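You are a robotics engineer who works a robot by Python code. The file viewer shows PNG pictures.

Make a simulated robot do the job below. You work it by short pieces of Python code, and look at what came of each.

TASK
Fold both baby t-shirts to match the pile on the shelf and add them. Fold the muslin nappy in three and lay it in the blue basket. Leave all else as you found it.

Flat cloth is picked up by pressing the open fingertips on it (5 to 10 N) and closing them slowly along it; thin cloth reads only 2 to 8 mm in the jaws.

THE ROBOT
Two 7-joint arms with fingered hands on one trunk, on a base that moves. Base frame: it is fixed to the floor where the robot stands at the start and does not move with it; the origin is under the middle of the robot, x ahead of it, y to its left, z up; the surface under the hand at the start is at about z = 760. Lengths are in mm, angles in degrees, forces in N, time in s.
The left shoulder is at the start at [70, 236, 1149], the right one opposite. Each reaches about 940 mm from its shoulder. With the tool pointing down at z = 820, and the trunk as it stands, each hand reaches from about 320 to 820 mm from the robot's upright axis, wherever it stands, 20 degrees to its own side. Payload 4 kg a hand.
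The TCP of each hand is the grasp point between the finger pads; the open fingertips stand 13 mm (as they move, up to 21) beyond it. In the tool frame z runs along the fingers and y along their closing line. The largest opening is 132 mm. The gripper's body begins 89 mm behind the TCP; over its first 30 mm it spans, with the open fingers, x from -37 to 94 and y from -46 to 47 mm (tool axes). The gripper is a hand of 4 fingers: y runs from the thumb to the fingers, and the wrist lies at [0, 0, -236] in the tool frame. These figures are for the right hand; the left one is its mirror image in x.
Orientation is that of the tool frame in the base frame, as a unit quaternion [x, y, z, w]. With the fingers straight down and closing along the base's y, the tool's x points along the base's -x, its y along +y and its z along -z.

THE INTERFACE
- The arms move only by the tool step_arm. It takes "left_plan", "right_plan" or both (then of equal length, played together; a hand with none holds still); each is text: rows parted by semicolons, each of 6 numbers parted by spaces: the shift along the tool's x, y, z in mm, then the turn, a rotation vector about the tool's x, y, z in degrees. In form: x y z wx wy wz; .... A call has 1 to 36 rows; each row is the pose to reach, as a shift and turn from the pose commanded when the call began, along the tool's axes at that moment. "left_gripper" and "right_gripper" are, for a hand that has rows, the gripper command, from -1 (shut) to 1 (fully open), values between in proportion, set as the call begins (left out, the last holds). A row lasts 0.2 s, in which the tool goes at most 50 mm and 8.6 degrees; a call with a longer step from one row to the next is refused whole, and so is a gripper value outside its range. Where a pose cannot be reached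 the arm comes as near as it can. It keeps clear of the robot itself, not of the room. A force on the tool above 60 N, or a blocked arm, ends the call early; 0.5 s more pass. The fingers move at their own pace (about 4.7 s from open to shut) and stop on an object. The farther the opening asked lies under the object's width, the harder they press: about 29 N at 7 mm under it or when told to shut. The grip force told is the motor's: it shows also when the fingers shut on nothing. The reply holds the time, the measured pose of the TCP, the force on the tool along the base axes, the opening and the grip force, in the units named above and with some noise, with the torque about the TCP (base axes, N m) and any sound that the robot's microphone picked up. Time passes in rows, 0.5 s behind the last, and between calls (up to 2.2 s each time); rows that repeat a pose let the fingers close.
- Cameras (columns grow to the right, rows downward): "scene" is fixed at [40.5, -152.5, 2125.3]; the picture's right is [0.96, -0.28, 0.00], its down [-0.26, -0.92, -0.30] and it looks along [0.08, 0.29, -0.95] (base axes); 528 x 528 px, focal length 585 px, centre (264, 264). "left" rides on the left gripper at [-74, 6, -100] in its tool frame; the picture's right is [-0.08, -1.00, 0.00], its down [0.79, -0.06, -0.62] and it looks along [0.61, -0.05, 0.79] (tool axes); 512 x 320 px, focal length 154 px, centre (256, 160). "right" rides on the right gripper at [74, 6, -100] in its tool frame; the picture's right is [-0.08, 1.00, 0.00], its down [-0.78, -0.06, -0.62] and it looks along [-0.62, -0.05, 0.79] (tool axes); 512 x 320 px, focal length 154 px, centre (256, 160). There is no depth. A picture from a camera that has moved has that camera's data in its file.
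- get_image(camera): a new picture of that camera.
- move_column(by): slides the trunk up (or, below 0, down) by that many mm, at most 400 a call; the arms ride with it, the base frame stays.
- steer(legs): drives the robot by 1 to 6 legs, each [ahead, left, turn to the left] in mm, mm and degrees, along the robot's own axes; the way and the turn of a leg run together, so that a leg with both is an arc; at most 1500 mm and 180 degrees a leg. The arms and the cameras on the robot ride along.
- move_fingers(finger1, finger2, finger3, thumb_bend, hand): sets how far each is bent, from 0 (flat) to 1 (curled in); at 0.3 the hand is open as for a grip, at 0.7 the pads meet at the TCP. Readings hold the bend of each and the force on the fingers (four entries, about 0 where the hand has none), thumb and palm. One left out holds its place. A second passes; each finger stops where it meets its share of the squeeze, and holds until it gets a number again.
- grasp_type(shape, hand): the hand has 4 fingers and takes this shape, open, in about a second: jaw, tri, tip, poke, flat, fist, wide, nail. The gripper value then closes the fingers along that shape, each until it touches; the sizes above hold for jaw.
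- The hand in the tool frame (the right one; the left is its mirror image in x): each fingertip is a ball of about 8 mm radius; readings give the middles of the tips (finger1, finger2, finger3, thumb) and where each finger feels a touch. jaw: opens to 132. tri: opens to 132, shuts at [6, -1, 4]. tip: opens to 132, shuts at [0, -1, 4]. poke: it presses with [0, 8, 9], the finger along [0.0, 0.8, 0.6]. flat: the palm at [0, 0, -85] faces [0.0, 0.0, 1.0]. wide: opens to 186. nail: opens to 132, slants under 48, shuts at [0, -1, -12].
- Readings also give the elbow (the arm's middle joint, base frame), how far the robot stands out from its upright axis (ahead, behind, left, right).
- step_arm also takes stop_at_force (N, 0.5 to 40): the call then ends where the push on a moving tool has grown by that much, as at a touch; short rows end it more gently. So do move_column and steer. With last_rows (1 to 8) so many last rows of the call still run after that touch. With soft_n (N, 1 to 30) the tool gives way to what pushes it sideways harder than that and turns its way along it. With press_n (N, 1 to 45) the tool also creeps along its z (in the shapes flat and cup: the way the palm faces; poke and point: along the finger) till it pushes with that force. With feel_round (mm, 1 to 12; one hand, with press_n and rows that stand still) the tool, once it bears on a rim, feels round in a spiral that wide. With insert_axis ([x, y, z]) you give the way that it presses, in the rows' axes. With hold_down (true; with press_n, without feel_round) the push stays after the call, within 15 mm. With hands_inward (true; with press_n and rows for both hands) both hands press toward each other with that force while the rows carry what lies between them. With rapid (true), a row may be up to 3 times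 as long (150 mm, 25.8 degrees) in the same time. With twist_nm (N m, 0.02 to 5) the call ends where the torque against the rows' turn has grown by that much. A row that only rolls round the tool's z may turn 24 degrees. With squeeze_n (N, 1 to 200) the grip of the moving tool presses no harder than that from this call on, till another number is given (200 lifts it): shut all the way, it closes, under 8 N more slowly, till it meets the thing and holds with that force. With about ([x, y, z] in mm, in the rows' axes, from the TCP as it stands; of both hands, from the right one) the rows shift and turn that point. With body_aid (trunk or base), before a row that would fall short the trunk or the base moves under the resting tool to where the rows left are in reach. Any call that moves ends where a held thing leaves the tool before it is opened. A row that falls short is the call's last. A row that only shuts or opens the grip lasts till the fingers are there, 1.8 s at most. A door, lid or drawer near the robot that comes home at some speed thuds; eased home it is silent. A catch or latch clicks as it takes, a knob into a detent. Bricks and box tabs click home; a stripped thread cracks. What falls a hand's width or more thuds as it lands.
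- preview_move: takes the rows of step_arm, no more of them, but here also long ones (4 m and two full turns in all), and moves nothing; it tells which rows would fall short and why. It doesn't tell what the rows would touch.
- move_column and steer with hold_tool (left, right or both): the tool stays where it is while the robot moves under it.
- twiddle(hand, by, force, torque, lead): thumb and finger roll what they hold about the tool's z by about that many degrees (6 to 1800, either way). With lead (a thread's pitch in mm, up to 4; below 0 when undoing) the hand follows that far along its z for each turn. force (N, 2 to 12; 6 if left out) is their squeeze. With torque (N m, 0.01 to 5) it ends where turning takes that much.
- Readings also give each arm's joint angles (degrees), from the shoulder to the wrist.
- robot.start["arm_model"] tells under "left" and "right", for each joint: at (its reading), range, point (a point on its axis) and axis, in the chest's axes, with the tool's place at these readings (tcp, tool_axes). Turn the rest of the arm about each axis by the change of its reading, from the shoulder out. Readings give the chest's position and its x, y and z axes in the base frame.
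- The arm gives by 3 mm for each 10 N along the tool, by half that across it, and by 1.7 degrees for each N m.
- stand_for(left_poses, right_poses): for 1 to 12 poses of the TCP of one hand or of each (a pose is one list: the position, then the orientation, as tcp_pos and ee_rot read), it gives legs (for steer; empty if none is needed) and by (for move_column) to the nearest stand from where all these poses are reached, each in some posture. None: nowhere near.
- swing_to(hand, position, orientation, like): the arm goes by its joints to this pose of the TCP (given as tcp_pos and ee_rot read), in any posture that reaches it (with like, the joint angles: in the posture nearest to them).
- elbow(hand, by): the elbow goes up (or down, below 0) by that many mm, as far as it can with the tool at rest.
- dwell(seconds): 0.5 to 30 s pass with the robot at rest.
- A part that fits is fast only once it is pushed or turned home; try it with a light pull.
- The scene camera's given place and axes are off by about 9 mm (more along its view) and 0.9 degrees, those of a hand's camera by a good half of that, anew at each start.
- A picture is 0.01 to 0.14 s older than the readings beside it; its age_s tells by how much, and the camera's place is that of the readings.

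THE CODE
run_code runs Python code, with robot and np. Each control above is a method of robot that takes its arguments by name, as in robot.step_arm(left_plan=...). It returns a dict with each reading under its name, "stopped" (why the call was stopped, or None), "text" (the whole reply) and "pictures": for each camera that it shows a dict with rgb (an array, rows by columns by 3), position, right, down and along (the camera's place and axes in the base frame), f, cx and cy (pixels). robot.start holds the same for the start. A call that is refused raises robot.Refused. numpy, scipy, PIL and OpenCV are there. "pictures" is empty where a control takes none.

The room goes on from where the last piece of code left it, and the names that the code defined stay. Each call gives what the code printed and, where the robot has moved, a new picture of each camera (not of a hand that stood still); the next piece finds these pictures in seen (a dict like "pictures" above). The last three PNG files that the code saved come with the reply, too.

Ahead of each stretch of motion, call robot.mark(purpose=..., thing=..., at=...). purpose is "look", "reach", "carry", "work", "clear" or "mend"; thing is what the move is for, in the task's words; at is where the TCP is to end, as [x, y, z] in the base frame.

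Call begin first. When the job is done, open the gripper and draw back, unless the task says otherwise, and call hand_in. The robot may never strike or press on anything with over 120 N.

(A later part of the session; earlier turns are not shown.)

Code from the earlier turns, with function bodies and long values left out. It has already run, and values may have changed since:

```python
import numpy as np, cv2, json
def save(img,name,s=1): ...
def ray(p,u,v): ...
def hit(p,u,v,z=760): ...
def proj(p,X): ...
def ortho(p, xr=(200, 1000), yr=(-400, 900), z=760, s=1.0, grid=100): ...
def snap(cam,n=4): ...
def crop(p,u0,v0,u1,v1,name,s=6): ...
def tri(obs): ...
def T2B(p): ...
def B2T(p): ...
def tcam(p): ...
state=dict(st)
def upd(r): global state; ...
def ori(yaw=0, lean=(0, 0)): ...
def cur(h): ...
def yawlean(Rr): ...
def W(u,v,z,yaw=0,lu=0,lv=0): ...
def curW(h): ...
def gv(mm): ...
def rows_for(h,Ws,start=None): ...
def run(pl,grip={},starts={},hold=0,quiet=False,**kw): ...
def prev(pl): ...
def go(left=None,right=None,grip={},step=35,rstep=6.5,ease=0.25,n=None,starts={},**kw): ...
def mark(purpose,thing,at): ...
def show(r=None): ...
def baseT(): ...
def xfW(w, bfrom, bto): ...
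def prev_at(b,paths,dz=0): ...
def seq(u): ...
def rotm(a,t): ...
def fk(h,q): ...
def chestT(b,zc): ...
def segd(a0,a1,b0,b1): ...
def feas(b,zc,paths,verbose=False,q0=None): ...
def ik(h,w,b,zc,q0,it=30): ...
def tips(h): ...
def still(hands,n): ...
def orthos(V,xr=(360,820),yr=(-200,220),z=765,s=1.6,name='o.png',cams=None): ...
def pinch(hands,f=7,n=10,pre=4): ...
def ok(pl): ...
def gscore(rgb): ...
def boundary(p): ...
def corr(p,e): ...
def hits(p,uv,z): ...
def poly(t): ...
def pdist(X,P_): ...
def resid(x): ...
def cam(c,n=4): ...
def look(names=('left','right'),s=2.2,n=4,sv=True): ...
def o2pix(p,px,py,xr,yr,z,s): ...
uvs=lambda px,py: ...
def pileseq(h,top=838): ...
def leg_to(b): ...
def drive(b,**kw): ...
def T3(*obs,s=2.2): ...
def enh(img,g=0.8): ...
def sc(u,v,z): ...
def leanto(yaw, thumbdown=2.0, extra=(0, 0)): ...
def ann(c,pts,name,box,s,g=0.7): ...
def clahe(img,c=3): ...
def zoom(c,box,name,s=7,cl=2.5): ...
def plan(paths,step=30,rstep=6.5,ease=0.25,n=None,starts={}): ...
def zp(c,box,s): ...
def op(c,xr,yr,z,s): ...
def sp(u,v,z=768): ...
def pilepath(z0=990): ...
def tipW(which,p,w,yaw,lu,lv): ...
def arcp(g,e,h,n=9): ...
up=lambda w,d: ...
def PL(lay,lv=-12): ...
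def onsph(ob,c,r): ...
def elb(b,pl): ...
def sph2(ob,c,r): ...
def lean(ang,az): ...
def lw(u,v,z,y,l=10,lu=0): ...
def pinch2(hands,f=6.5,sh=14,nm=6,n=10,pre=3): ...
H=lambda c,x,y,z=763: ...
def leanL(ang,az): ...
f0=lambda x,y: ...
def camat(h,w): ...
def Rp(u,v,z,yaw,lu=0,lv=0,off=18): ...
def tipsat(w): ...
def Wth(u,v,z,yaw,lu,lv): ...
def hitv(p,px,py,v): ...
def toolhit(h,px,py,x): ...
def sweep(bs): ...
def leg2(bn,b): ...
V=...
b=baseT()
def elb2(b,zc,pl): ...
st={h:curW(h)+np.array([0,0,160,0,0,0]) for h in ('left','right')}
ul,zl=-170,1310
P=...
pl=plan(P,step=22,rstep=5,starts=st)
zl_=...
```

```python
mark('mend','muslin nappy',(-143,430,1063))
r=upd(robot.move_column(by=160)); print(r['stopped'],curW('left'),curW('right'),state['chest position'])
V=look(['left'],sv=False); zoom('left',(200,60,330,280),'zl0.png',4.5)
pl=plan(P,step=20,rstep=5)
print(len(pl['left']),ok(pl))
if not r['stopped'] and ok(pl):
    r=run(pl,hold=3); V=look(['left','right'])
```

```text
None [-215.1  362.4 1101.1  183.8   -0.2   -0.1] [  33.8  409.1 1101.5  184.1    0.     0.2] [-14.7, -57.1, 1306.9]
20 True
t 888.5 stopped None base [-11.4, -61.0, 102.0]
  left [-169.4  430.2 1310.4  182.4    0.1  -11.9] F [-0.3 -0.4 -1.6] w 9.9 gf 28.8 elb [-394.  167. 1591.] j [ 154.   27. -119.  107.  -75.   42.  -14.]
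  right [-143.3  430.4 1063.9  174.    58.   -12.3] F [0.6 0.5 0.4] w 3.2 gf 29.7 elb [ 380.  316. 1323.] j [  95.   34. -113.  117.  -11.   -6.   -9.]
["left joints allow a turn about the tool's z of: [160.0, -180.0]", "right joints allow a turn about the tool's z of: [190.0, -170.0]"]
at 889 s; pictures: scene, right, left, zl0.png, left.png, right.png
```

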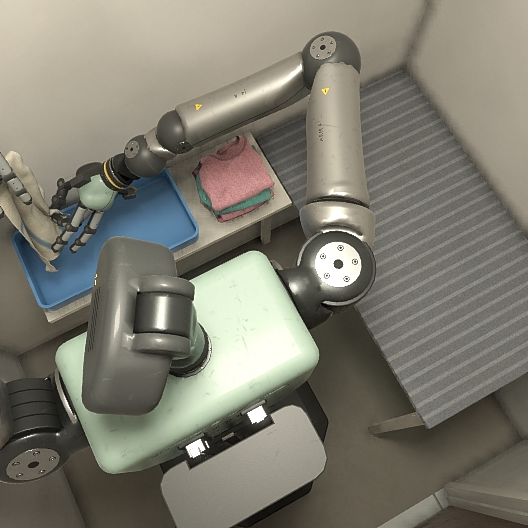

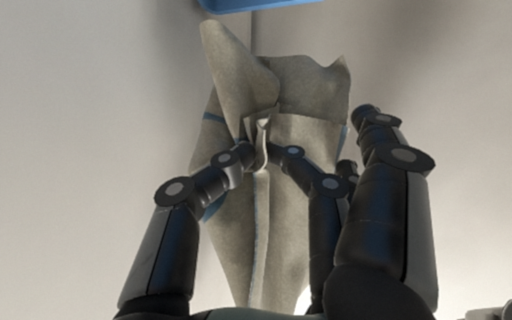

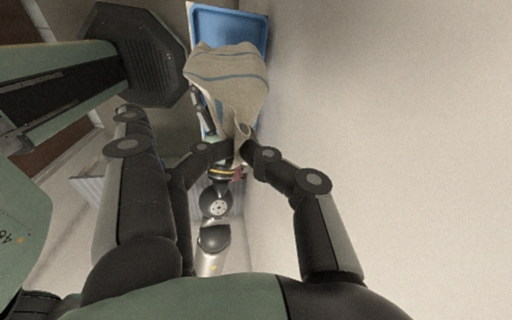

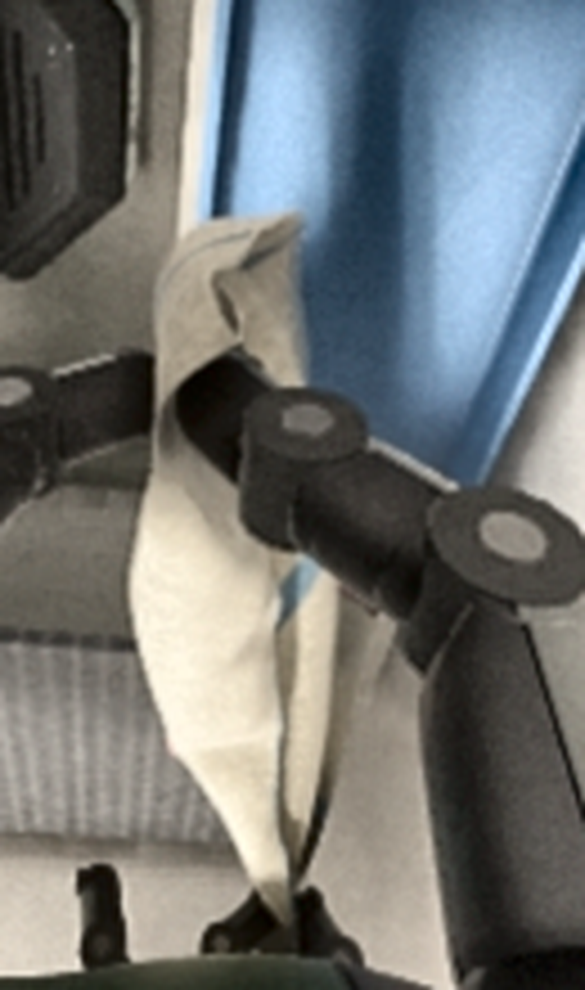

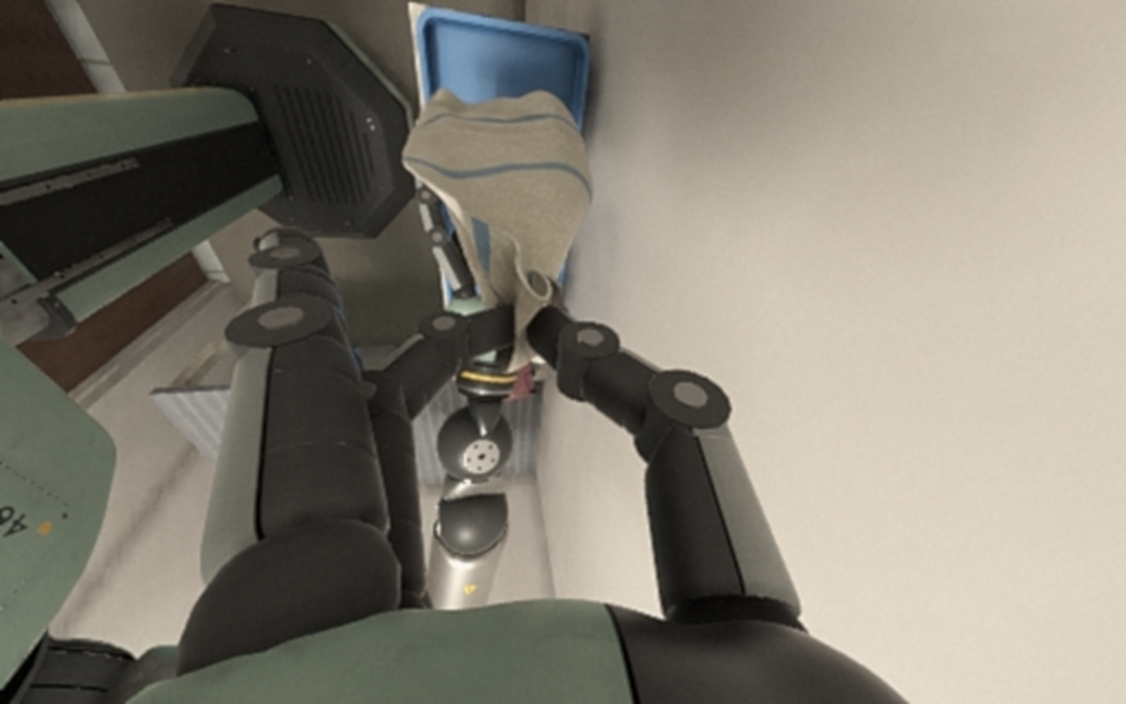

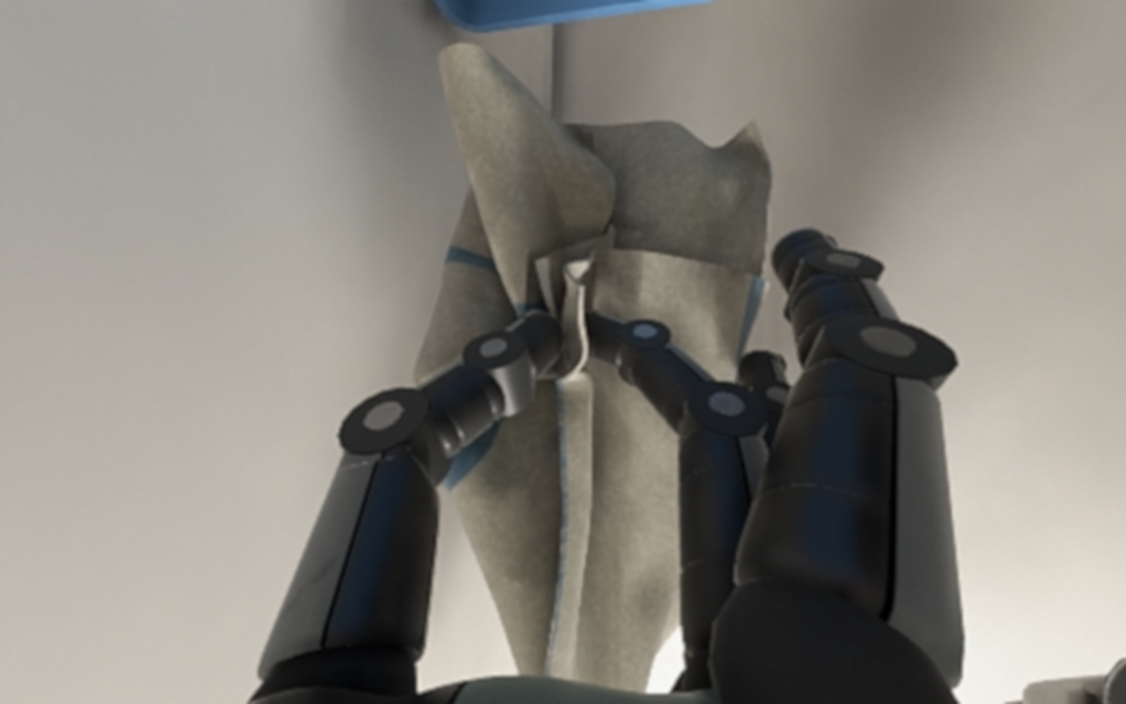

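```python
zoom('right',(205,80,315,210),'zr0.png',7)
w=curW('right')
r=run({'right':np.array([w]*7)},grip={'right':22})
V=look(['right'],n=6); zoom('right',(205,80,315,210),'zr.png',7)
```

```text
t 891.0 stopped None base [-11.4, -61.0, 102.0]
  left [-169.4  430.1 1310.5  182.4    0.1  -11.9] F [-0.2 -0.7 -1.2] w 9.9 gf 28.6 elb [-394.  167. 1591.] j [ 154.   27. -119.  107.  -75.   42.  -14.]
  right [-143.3  430.4 1063.9  174.    58.   -12.3] F [ 0.4  0.3 -0.1] w 22.1 gf 0.1 elb [ 380.  316. 1323.] j [  95.   34. -113.  117.  -11.   -6.   -9.]
["right joints allow a turn about the tool's z of: [190.0, -170.0]"]
at 892 s; pictures: scene, right, zr0.png, right.png, zr.png
```

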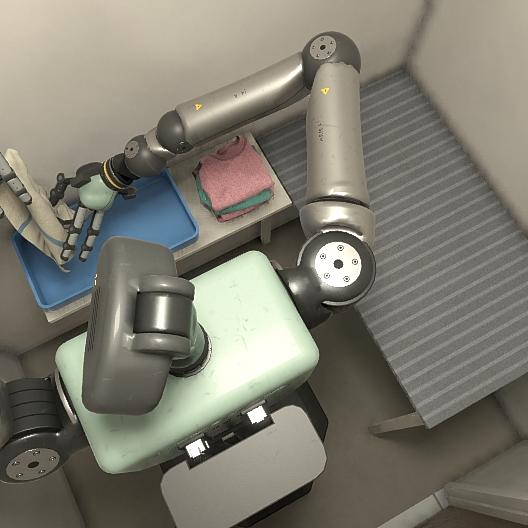

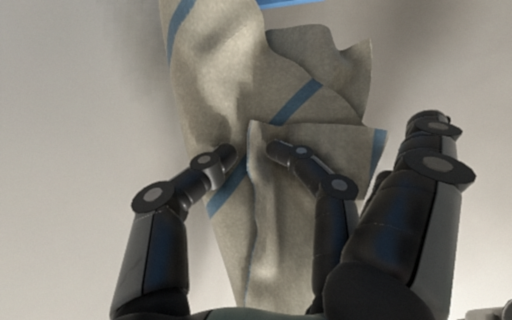

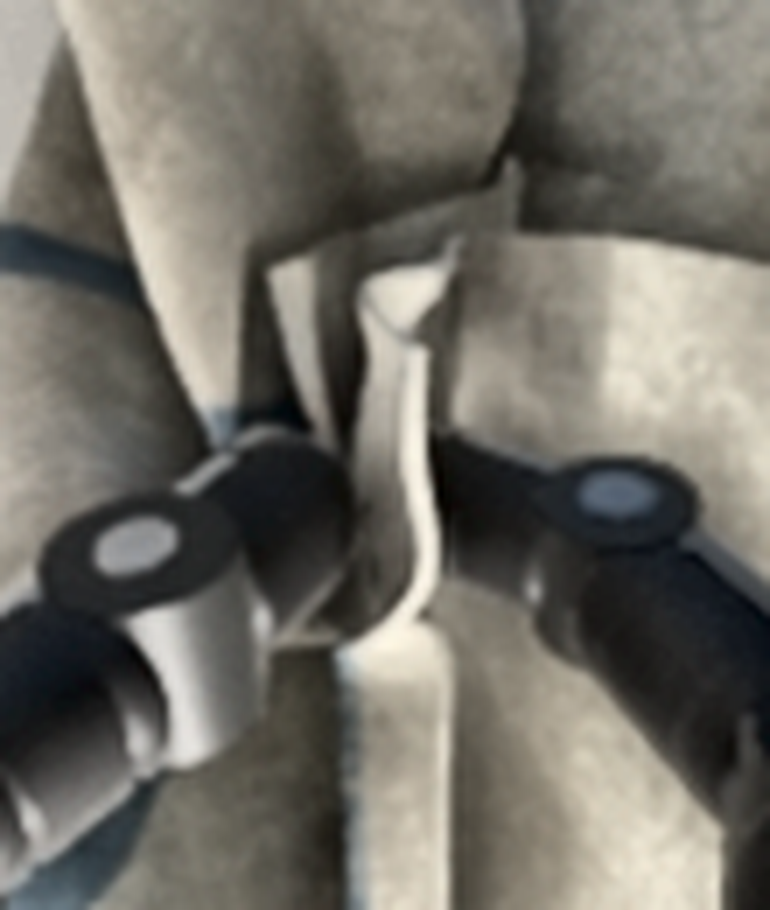

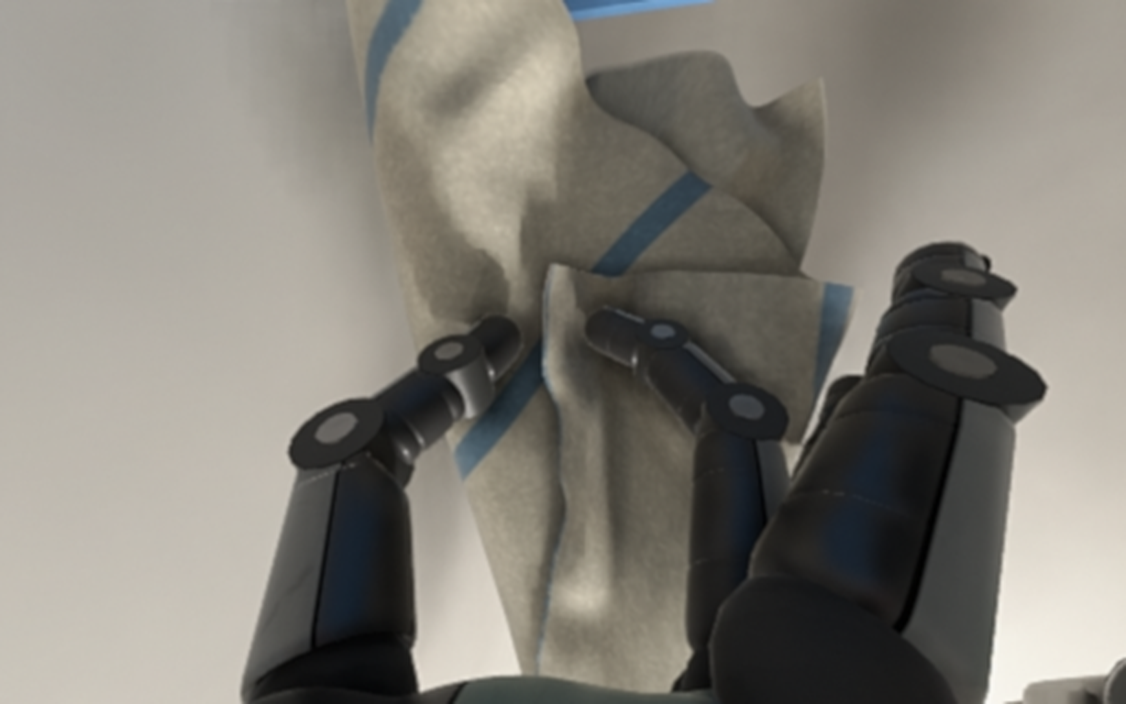

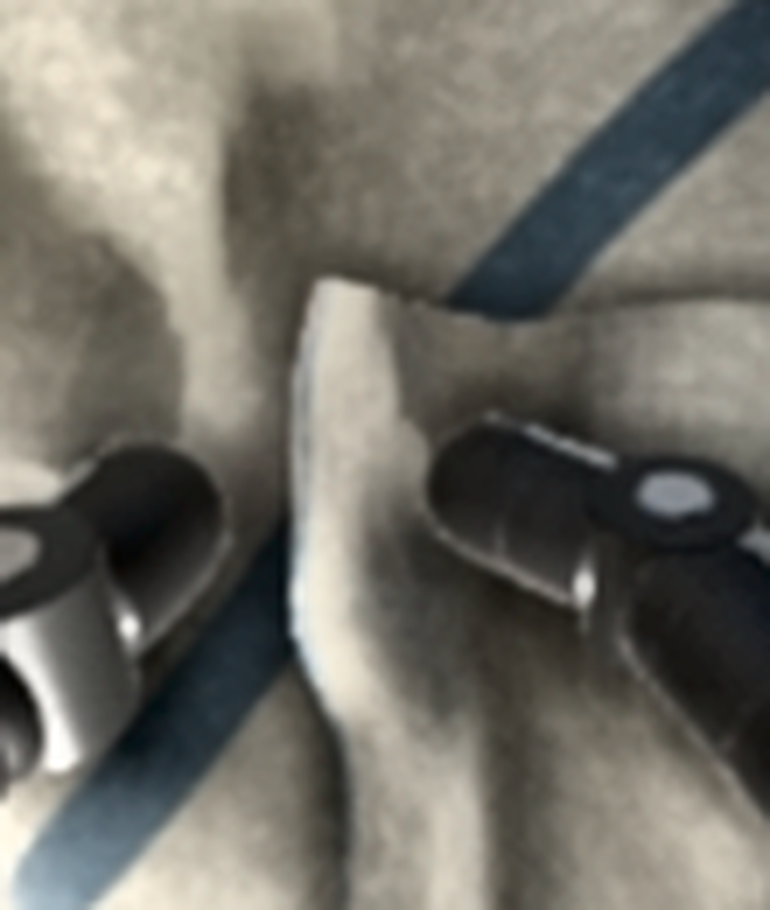

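```python
save(clahe(np.ascontiguousarray(V['scene']['rgb'][170:280,0:110]),2.5),'zs.png',9)
print(tips('right'))
for t in tips('right'): print(((proj(V['scene'],t)[0]-np.array([0,170]))*9).round(), ((proj(V['right'],t)[0]-np.array([205,80]))*7).round())
def along(px,py,ds):
    o,d=ray(V['right'],205+px/7,80+py/7); w=curW('right'); Rm=ori(w[3],w[4:])
    for zt in ds:
        ot=Rm.inv().apply(o-w[:3]); dt=Rm.inv().apply(d); p=ot+dt*(zt-ot[2])/dt[2]; X=w[:3]+Rm.apply(p)
        print('  tool',p.round(),'world',X.round(),'dist to left',np.linalg.norm(X-tips('left')[[1,3]].mean(0)).round(),'scene',((proj(V['scene'],X)[0]-np.array([0,170]))*9).round())
print('corner'); along(325,280,(-15,-5,5,15,25))
print('edge'); along(300,630,(-15,-5,5,15,25))
```

```text
[[-137.3  327.3 1041. ]
 [-149.8  413.5 1059.5]
 [-160.9  327.9 1081. ]
 [-142.8  450.6 1064.1]]
[757. 817.] [1554.  303.]
[527. 485.] [491. 480.]
[596. 805.] [1286.  701.]
[486. 325.] [150. 512.]
corner
  tool [ 34.   3. -15.] world [-113.  424. 1042.] dist to left 270.0 scene [687. 404.]
  tool [30.  3. -5.] world [-124.  427. 1041.] dist to left 269.0 scene [640. 418.]
  tool [25.  2.  5.] world [-135.  429. 1040.] dist to left 269.0 scene [593. 431.]
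  tool [21.  1. 15.] world [-145.  432. 1039.] dist to left 269.0 scene [546. 445.]
  tool [16.  1. 25.] world [-156.  434. 1037.] dist to left 270.0 scene [499. 459.]
edge
  tool [ -2.  -3. -15.] world [-132.  430. 1074.] dist to left 236.0 scene [554. 360.]
  tool [-12.  -4.  -5.] world [-144.  434. 1077.] dist to left 231.0 scene [489. 369.]
  tool [-21.  -6.   5.] world [-157.  437. 1080.] dist to left 228.0 scene [422. 377.]
  tool [-30.  -7.  15.] world [-170.  440. 1082.] dist to left 225.0 scene [356. 385.]
  tool [-39.  -9.  25.] world [-183.  443. 1085.] dist to left 223.0 scene [288. 394.]
at 892 s; pictures: zs.png
```

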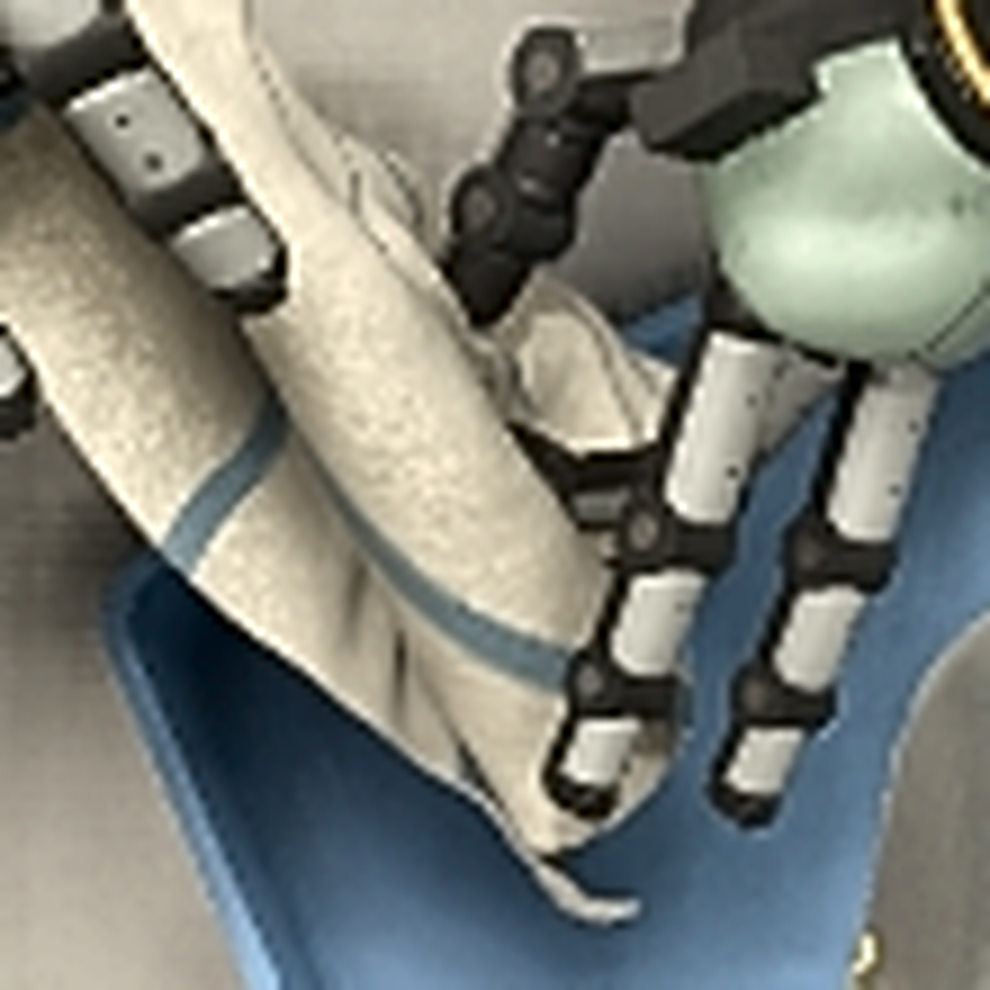

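```python
w=curW('right'); Rm=ori(w[3],w[4:]); w2=w.copy(); w2[:3]+=Rm.apply([5,2,10]); print(w2)
V0=dict(V)
r=run(plan({'right':[w2]},step=5),hold=1,quiet=True)
V=look(['right'],n=6); zoom('right',(205,80,315,210),'zr.png',7)
```

```text
[-149.4  430.2 1054.3  174.    58.   -12.3]
at 894 s; pictures: scene, right, right.png, zr.png
```

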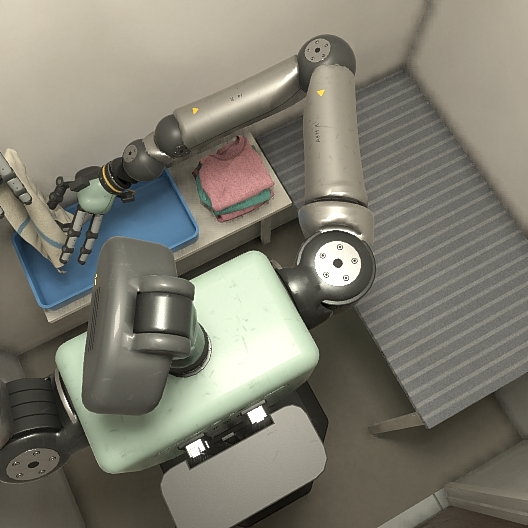

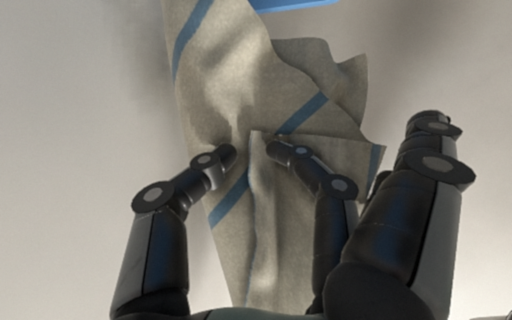

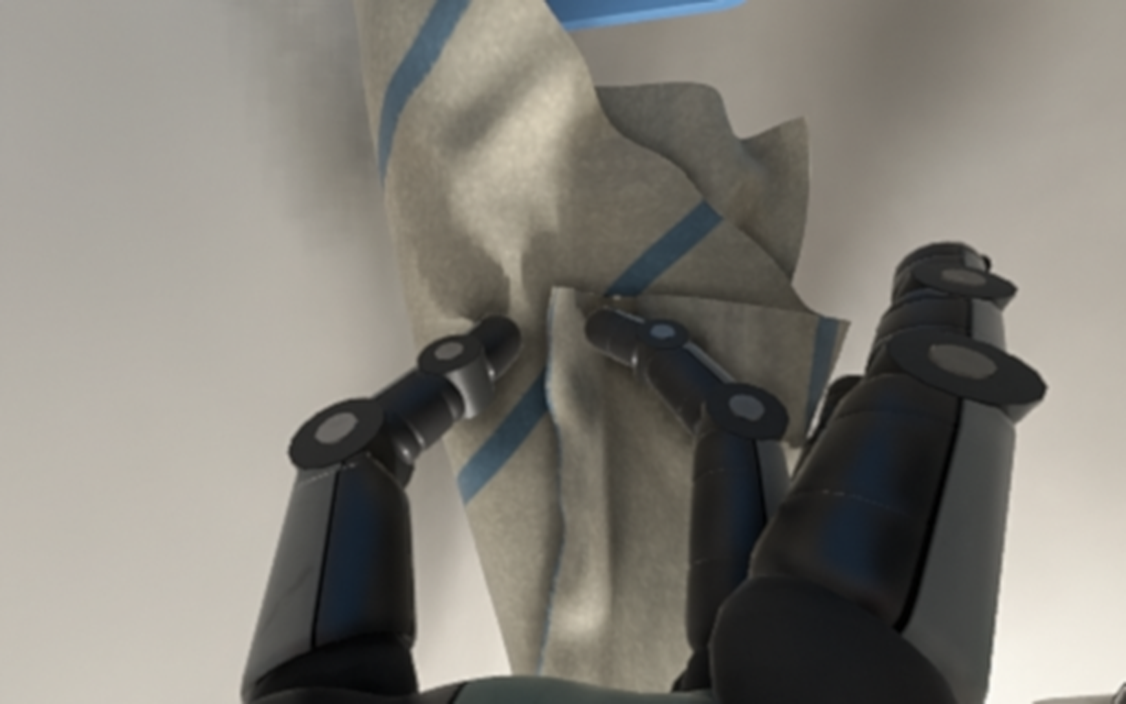

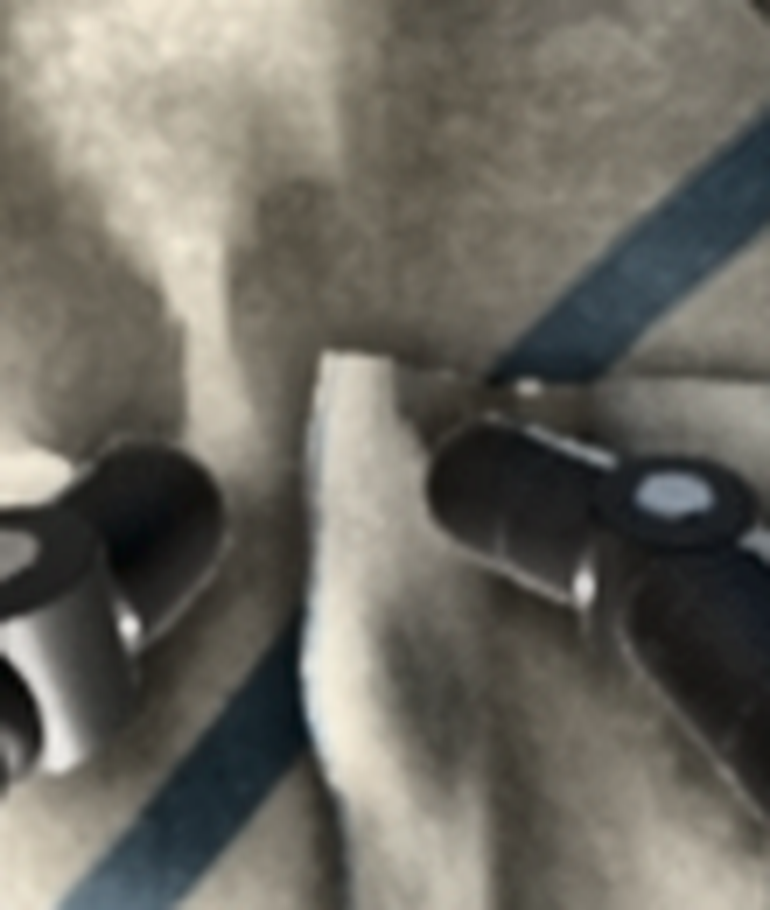

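```python
pl=plan({'left':[W(-169.4,430,1310.4,127,0,-12)],'right':[W(-143,420,1056,185,58,5)]},step=10,rstep=5)
print(len(pl['left']),ok(pl),elb2(baseT(),1308,pl))
if ok(pl):
    r=run(pl,grip={'right':34},hold=3)
    V=look(['right'],n=6); zoom('right',(195,70,325,220),'zr.png',6.5)
    save(clahe(np.ascontiguousarray(V['scene']['rgb'][170:280,0:110]),2.5),'zs.png',9)
```

```text
15 True {'left': (array([-385.,  155., 1600.]), array([-384.,  155., 1601.]), 13), 'right': (array([ 377.,  304., 1231.]), array([ 386.,  315., 1294.]), 29)}
t 897.4 stopped None base [-11.4, -61.0, 102.0]
  left [-169.8  429.8 1310.8  126.8   -0.   -12.1] F [ 0.  -0.4 -0.9] w 9.9 gf 29.4 elb [-387.  150. 1603.] j [ 158.   26. -124.  109.  -69.   45.  -67.]
  right [-142.7  420.5 1055.9  185.3   58.1    5. ] F [ 0.1  0.4 -0.3] w 33.9 gf 0.1 elb [ 366.  323. 1328.] j [  96.   31. -114.  108.  -12.   16.  -12.]
["left joints allow a turn about the tool's z of: [110.0, -240.0]", "right joints allow a turn about the tool's z of: [200.0, -170.0]"]
at 898 s; pictures: scene, right, left, right.png, zr.png, zs.png
```

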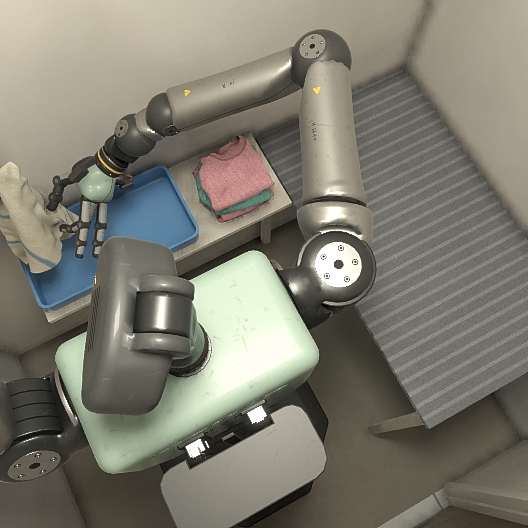

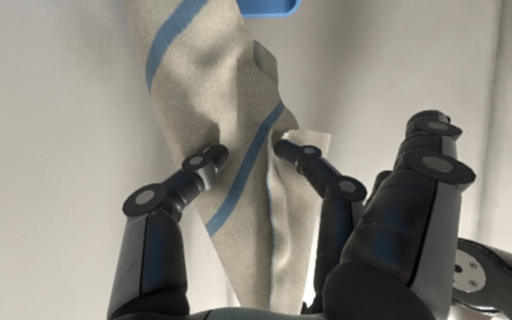

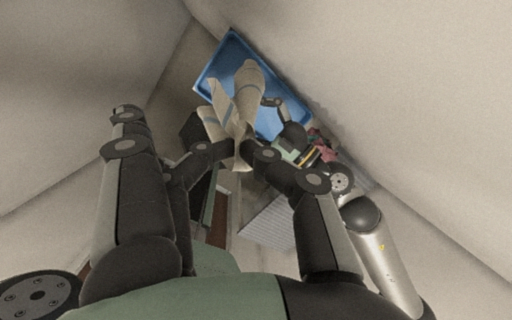

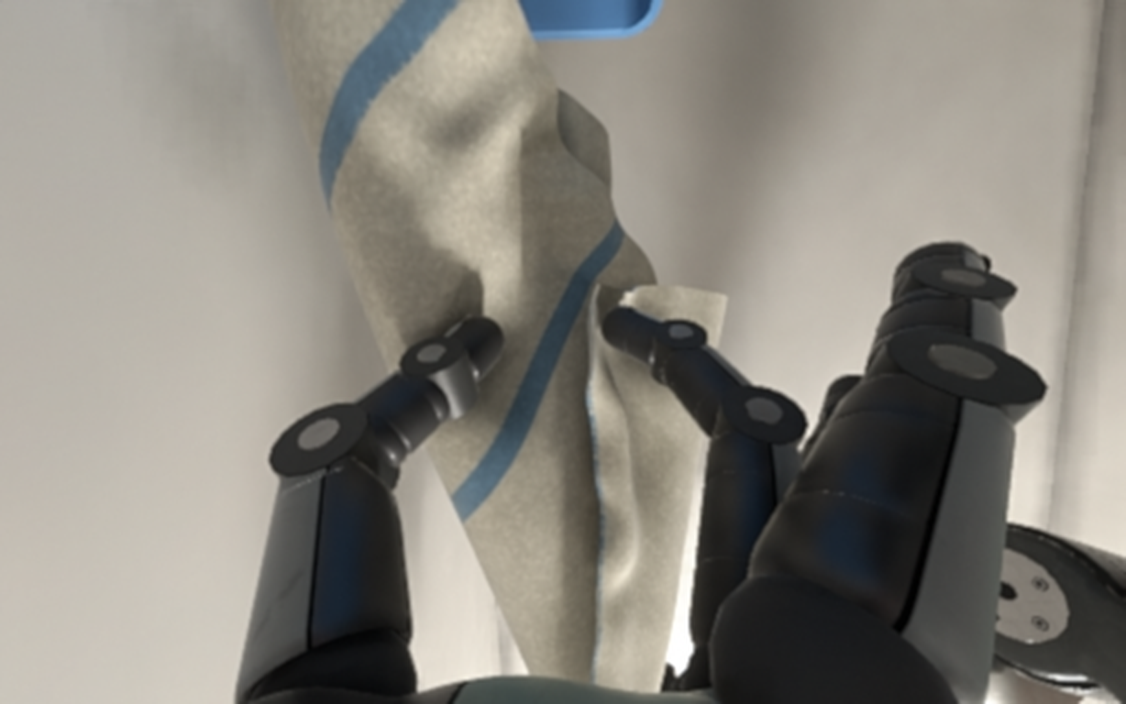

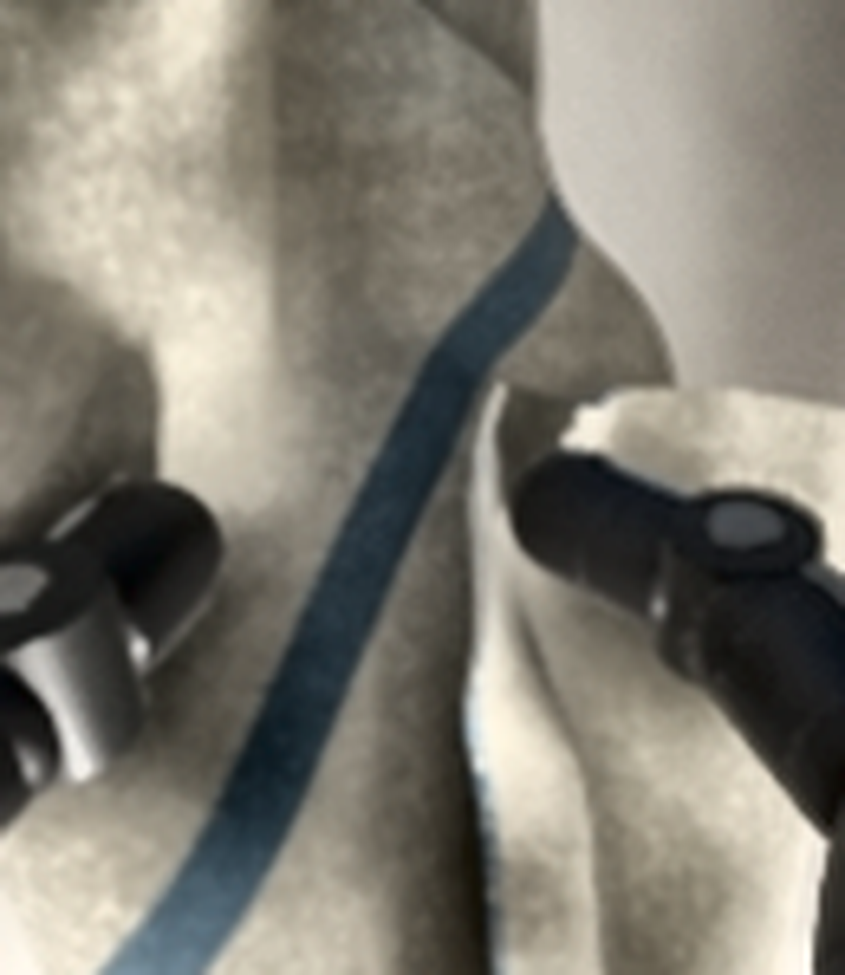

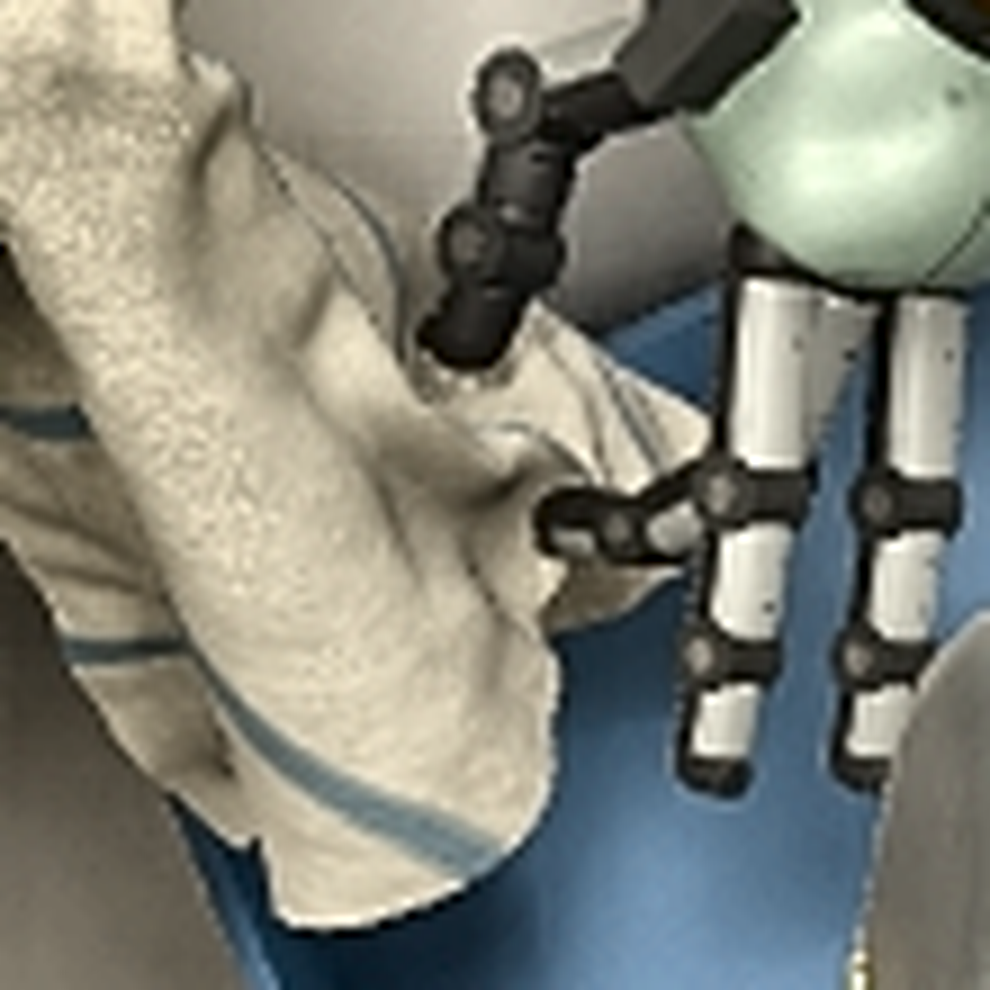

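```python
w=curW('right'); Rm=ori(w[3],w[4:]); w2=w.copy(); w2[:3]+=Rm.apply([-3,17,6]); print(w2)
p=np.array([w+(w2-w)*min(1,(i+1)/5) for i in range(10)])
r=upd(robot.step_arm(right_plan=rows_for('right',p),right_gripper=-1)); show(r)
V=look(['right'],n=6); zoom('right',(195,70,325,220),'zr.png',6.5)
save(clahe(np.ascontiguousarray(V['scene']['rgb'][170:280,0:110]),2.5),'zs.png',9)
print(np.round(state['right_fingertips'],0))
```

```text
[-147.8  403.  1055.2  185.3   58.1    5. ]
t 900.6 stopped None base [-11.4, -61.0, 102.0]
  left [-169.9  429.9 1310.7  126.8   -0.   -12.1] F [-0.2 -0.4 -0.7] w 9.9 gf 29.1 elb [-387.  150. 1603.] j [ 158.   26. -124.  108.  -69.   45.  -67.]
  right [-148.   403.1 1055.3  185.3   58.2    5. ] F [ 0.1  0.3 -0.3] w 0.0 gf 28.6 elb [ 367.  323. 1326.] j [  96.   31. -114.  111.  -12.   13.  -12.]
["right joints allow a turn about the tool's z of: [200.0, -170.0]"]
[[ 23.  97.  -7.]
 [  0.   3.   6.]
 [-23.  97.  -6.]
 [  1.  -9.   4.]]
at 902 s; pictures: scene, right, right.png, zr.png, zs.png
```

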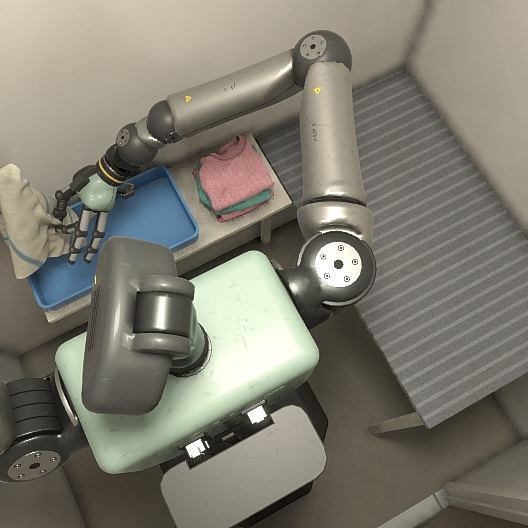

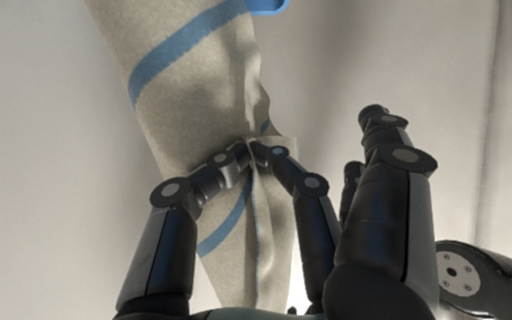

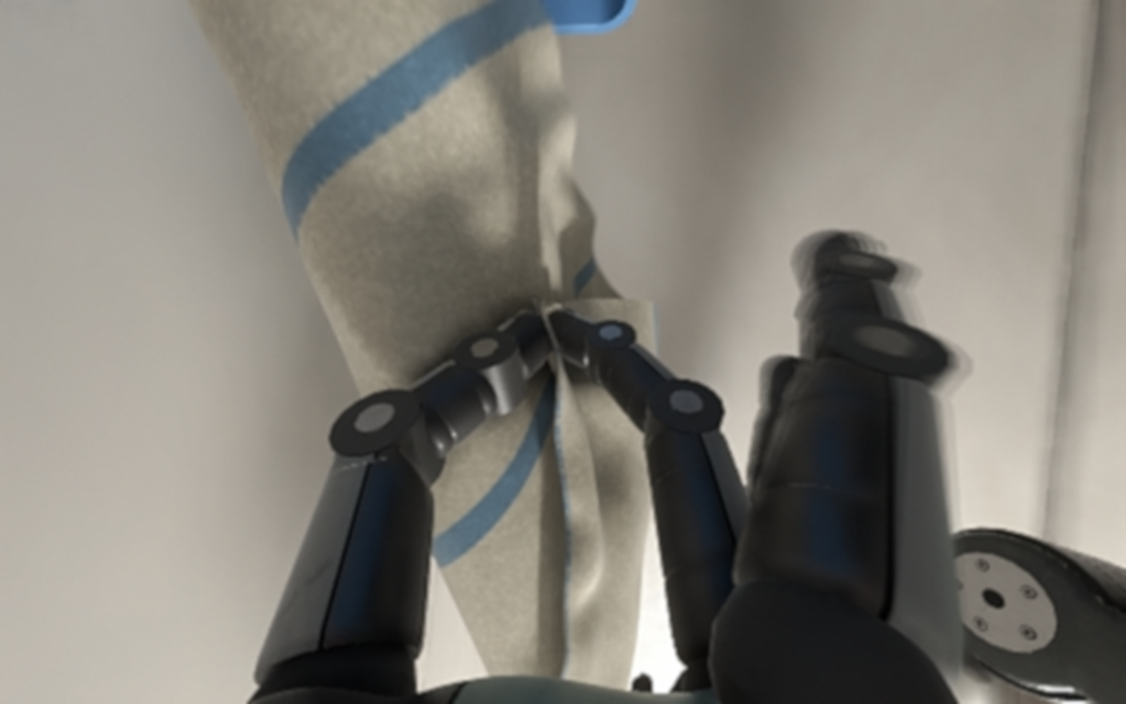

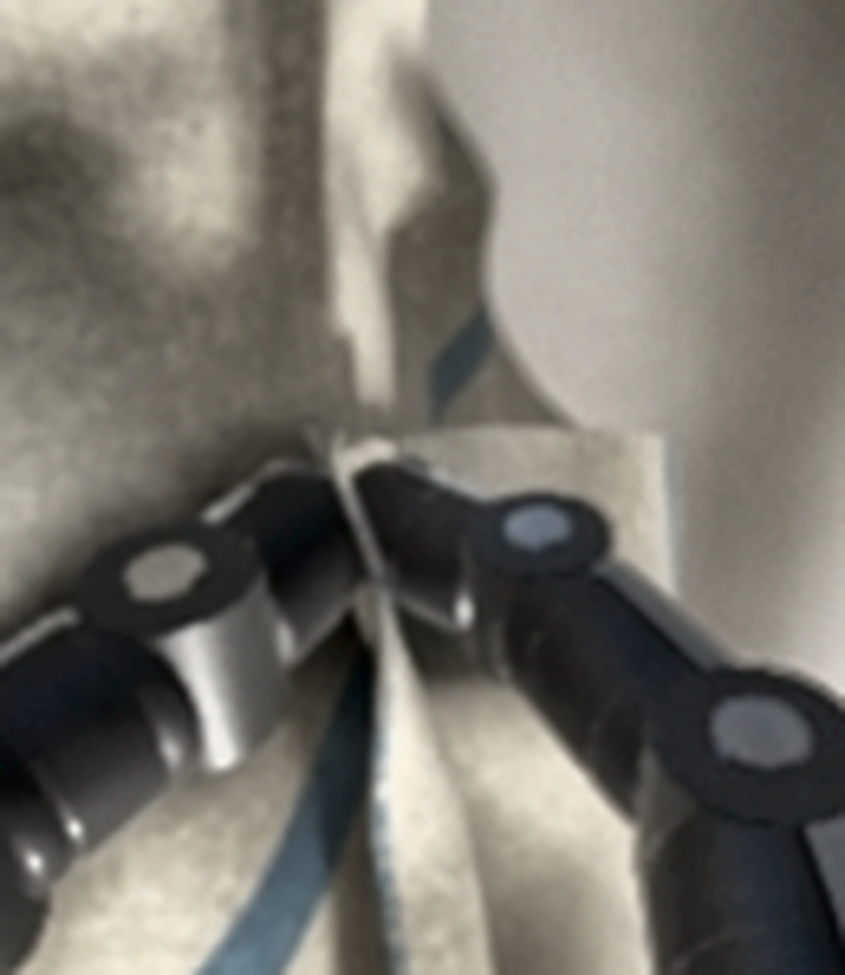

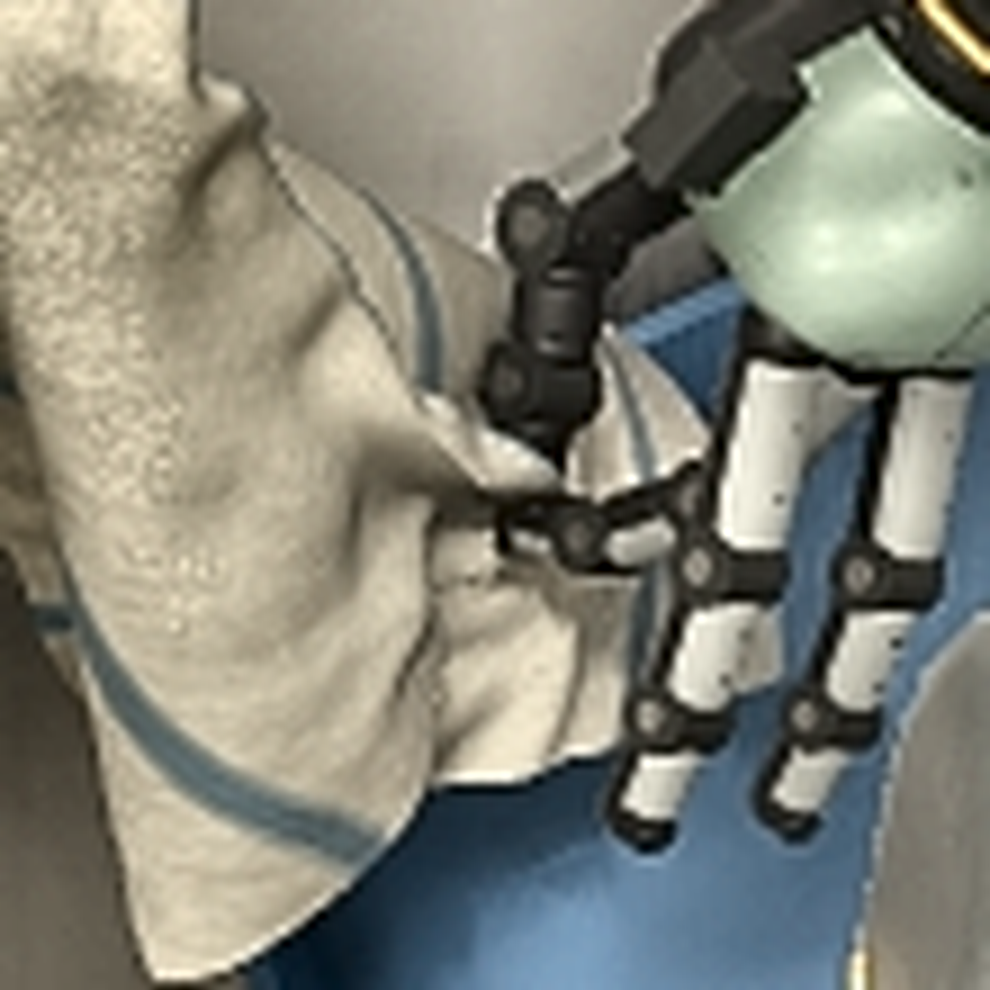

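```python
P={'left':[W(-182,428,1312,140,0,-12),W(-203,420,1308,160,0,-12),W(-218,414,1298,175,0,-12),W(-220,412,1272,180,0,-12)],
   'right':[W(-80,406,1076,184,46,2),W(10,410,1165,182,27,-4),W(42,412,1265,180,10,-10),W(38,412,1325,180,3,-14)]}
pl=plan(P,step=20,rstep=5)
print(len(pl['left']),ok(pl),elb2(baseT(),1308,pl),np.linalg.norm(pl['left'][:,:3]-pl['right'][:,:3],axis=1).round())
mark('mend','muslin nappy',(38,412,1325))
if ok(pl):
    r=run(pl,hold=4); V=look(['scene','left','right'])
```

```text
25 True {'left': (array([-439.,  138., 1575.]), array([-386.,  154., 1600.]), 11), 'right': (array([ 301.,  163., 1281.]), array([ 418.,  319., 1609.]), 15)} [258. 258. 258. 258. 258. 258. 258. 258. 257. 257. 257. 257. 257. 257. 258. 260. 262. 263. 262. 261. 261. 262. 262. 263. 263.]
t 907.6 stopped None base [-11.4, -61.0, 102.0]
  left [-219.8  412.  1271.4  180.     0.2  -11.8] F [ 0.3 -0.8 -0.6] w 9.9 gf 29.4 elb [-446.  155. 1568.] j [ 155.   36. -122.  117.  -74.   37.  -16.]
  right [  36.6  412.4 1325.6  180.3    3.   -13.7] F [ 0.1  0.7 -0.5] w 0.0 gf 28.9 elb [ 305.  169. 1604.] j [ 154.   20. -112.  106.  -70.   44.   -5.]
["left joints allow a turn about the tool's z of: [160.0, -190.0]", "right joints allow a turn about the tool's z of: [180.0, -170.0]"]
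at 908 s; pictures: scene, right, left, scene.png, left.png, right.png
```

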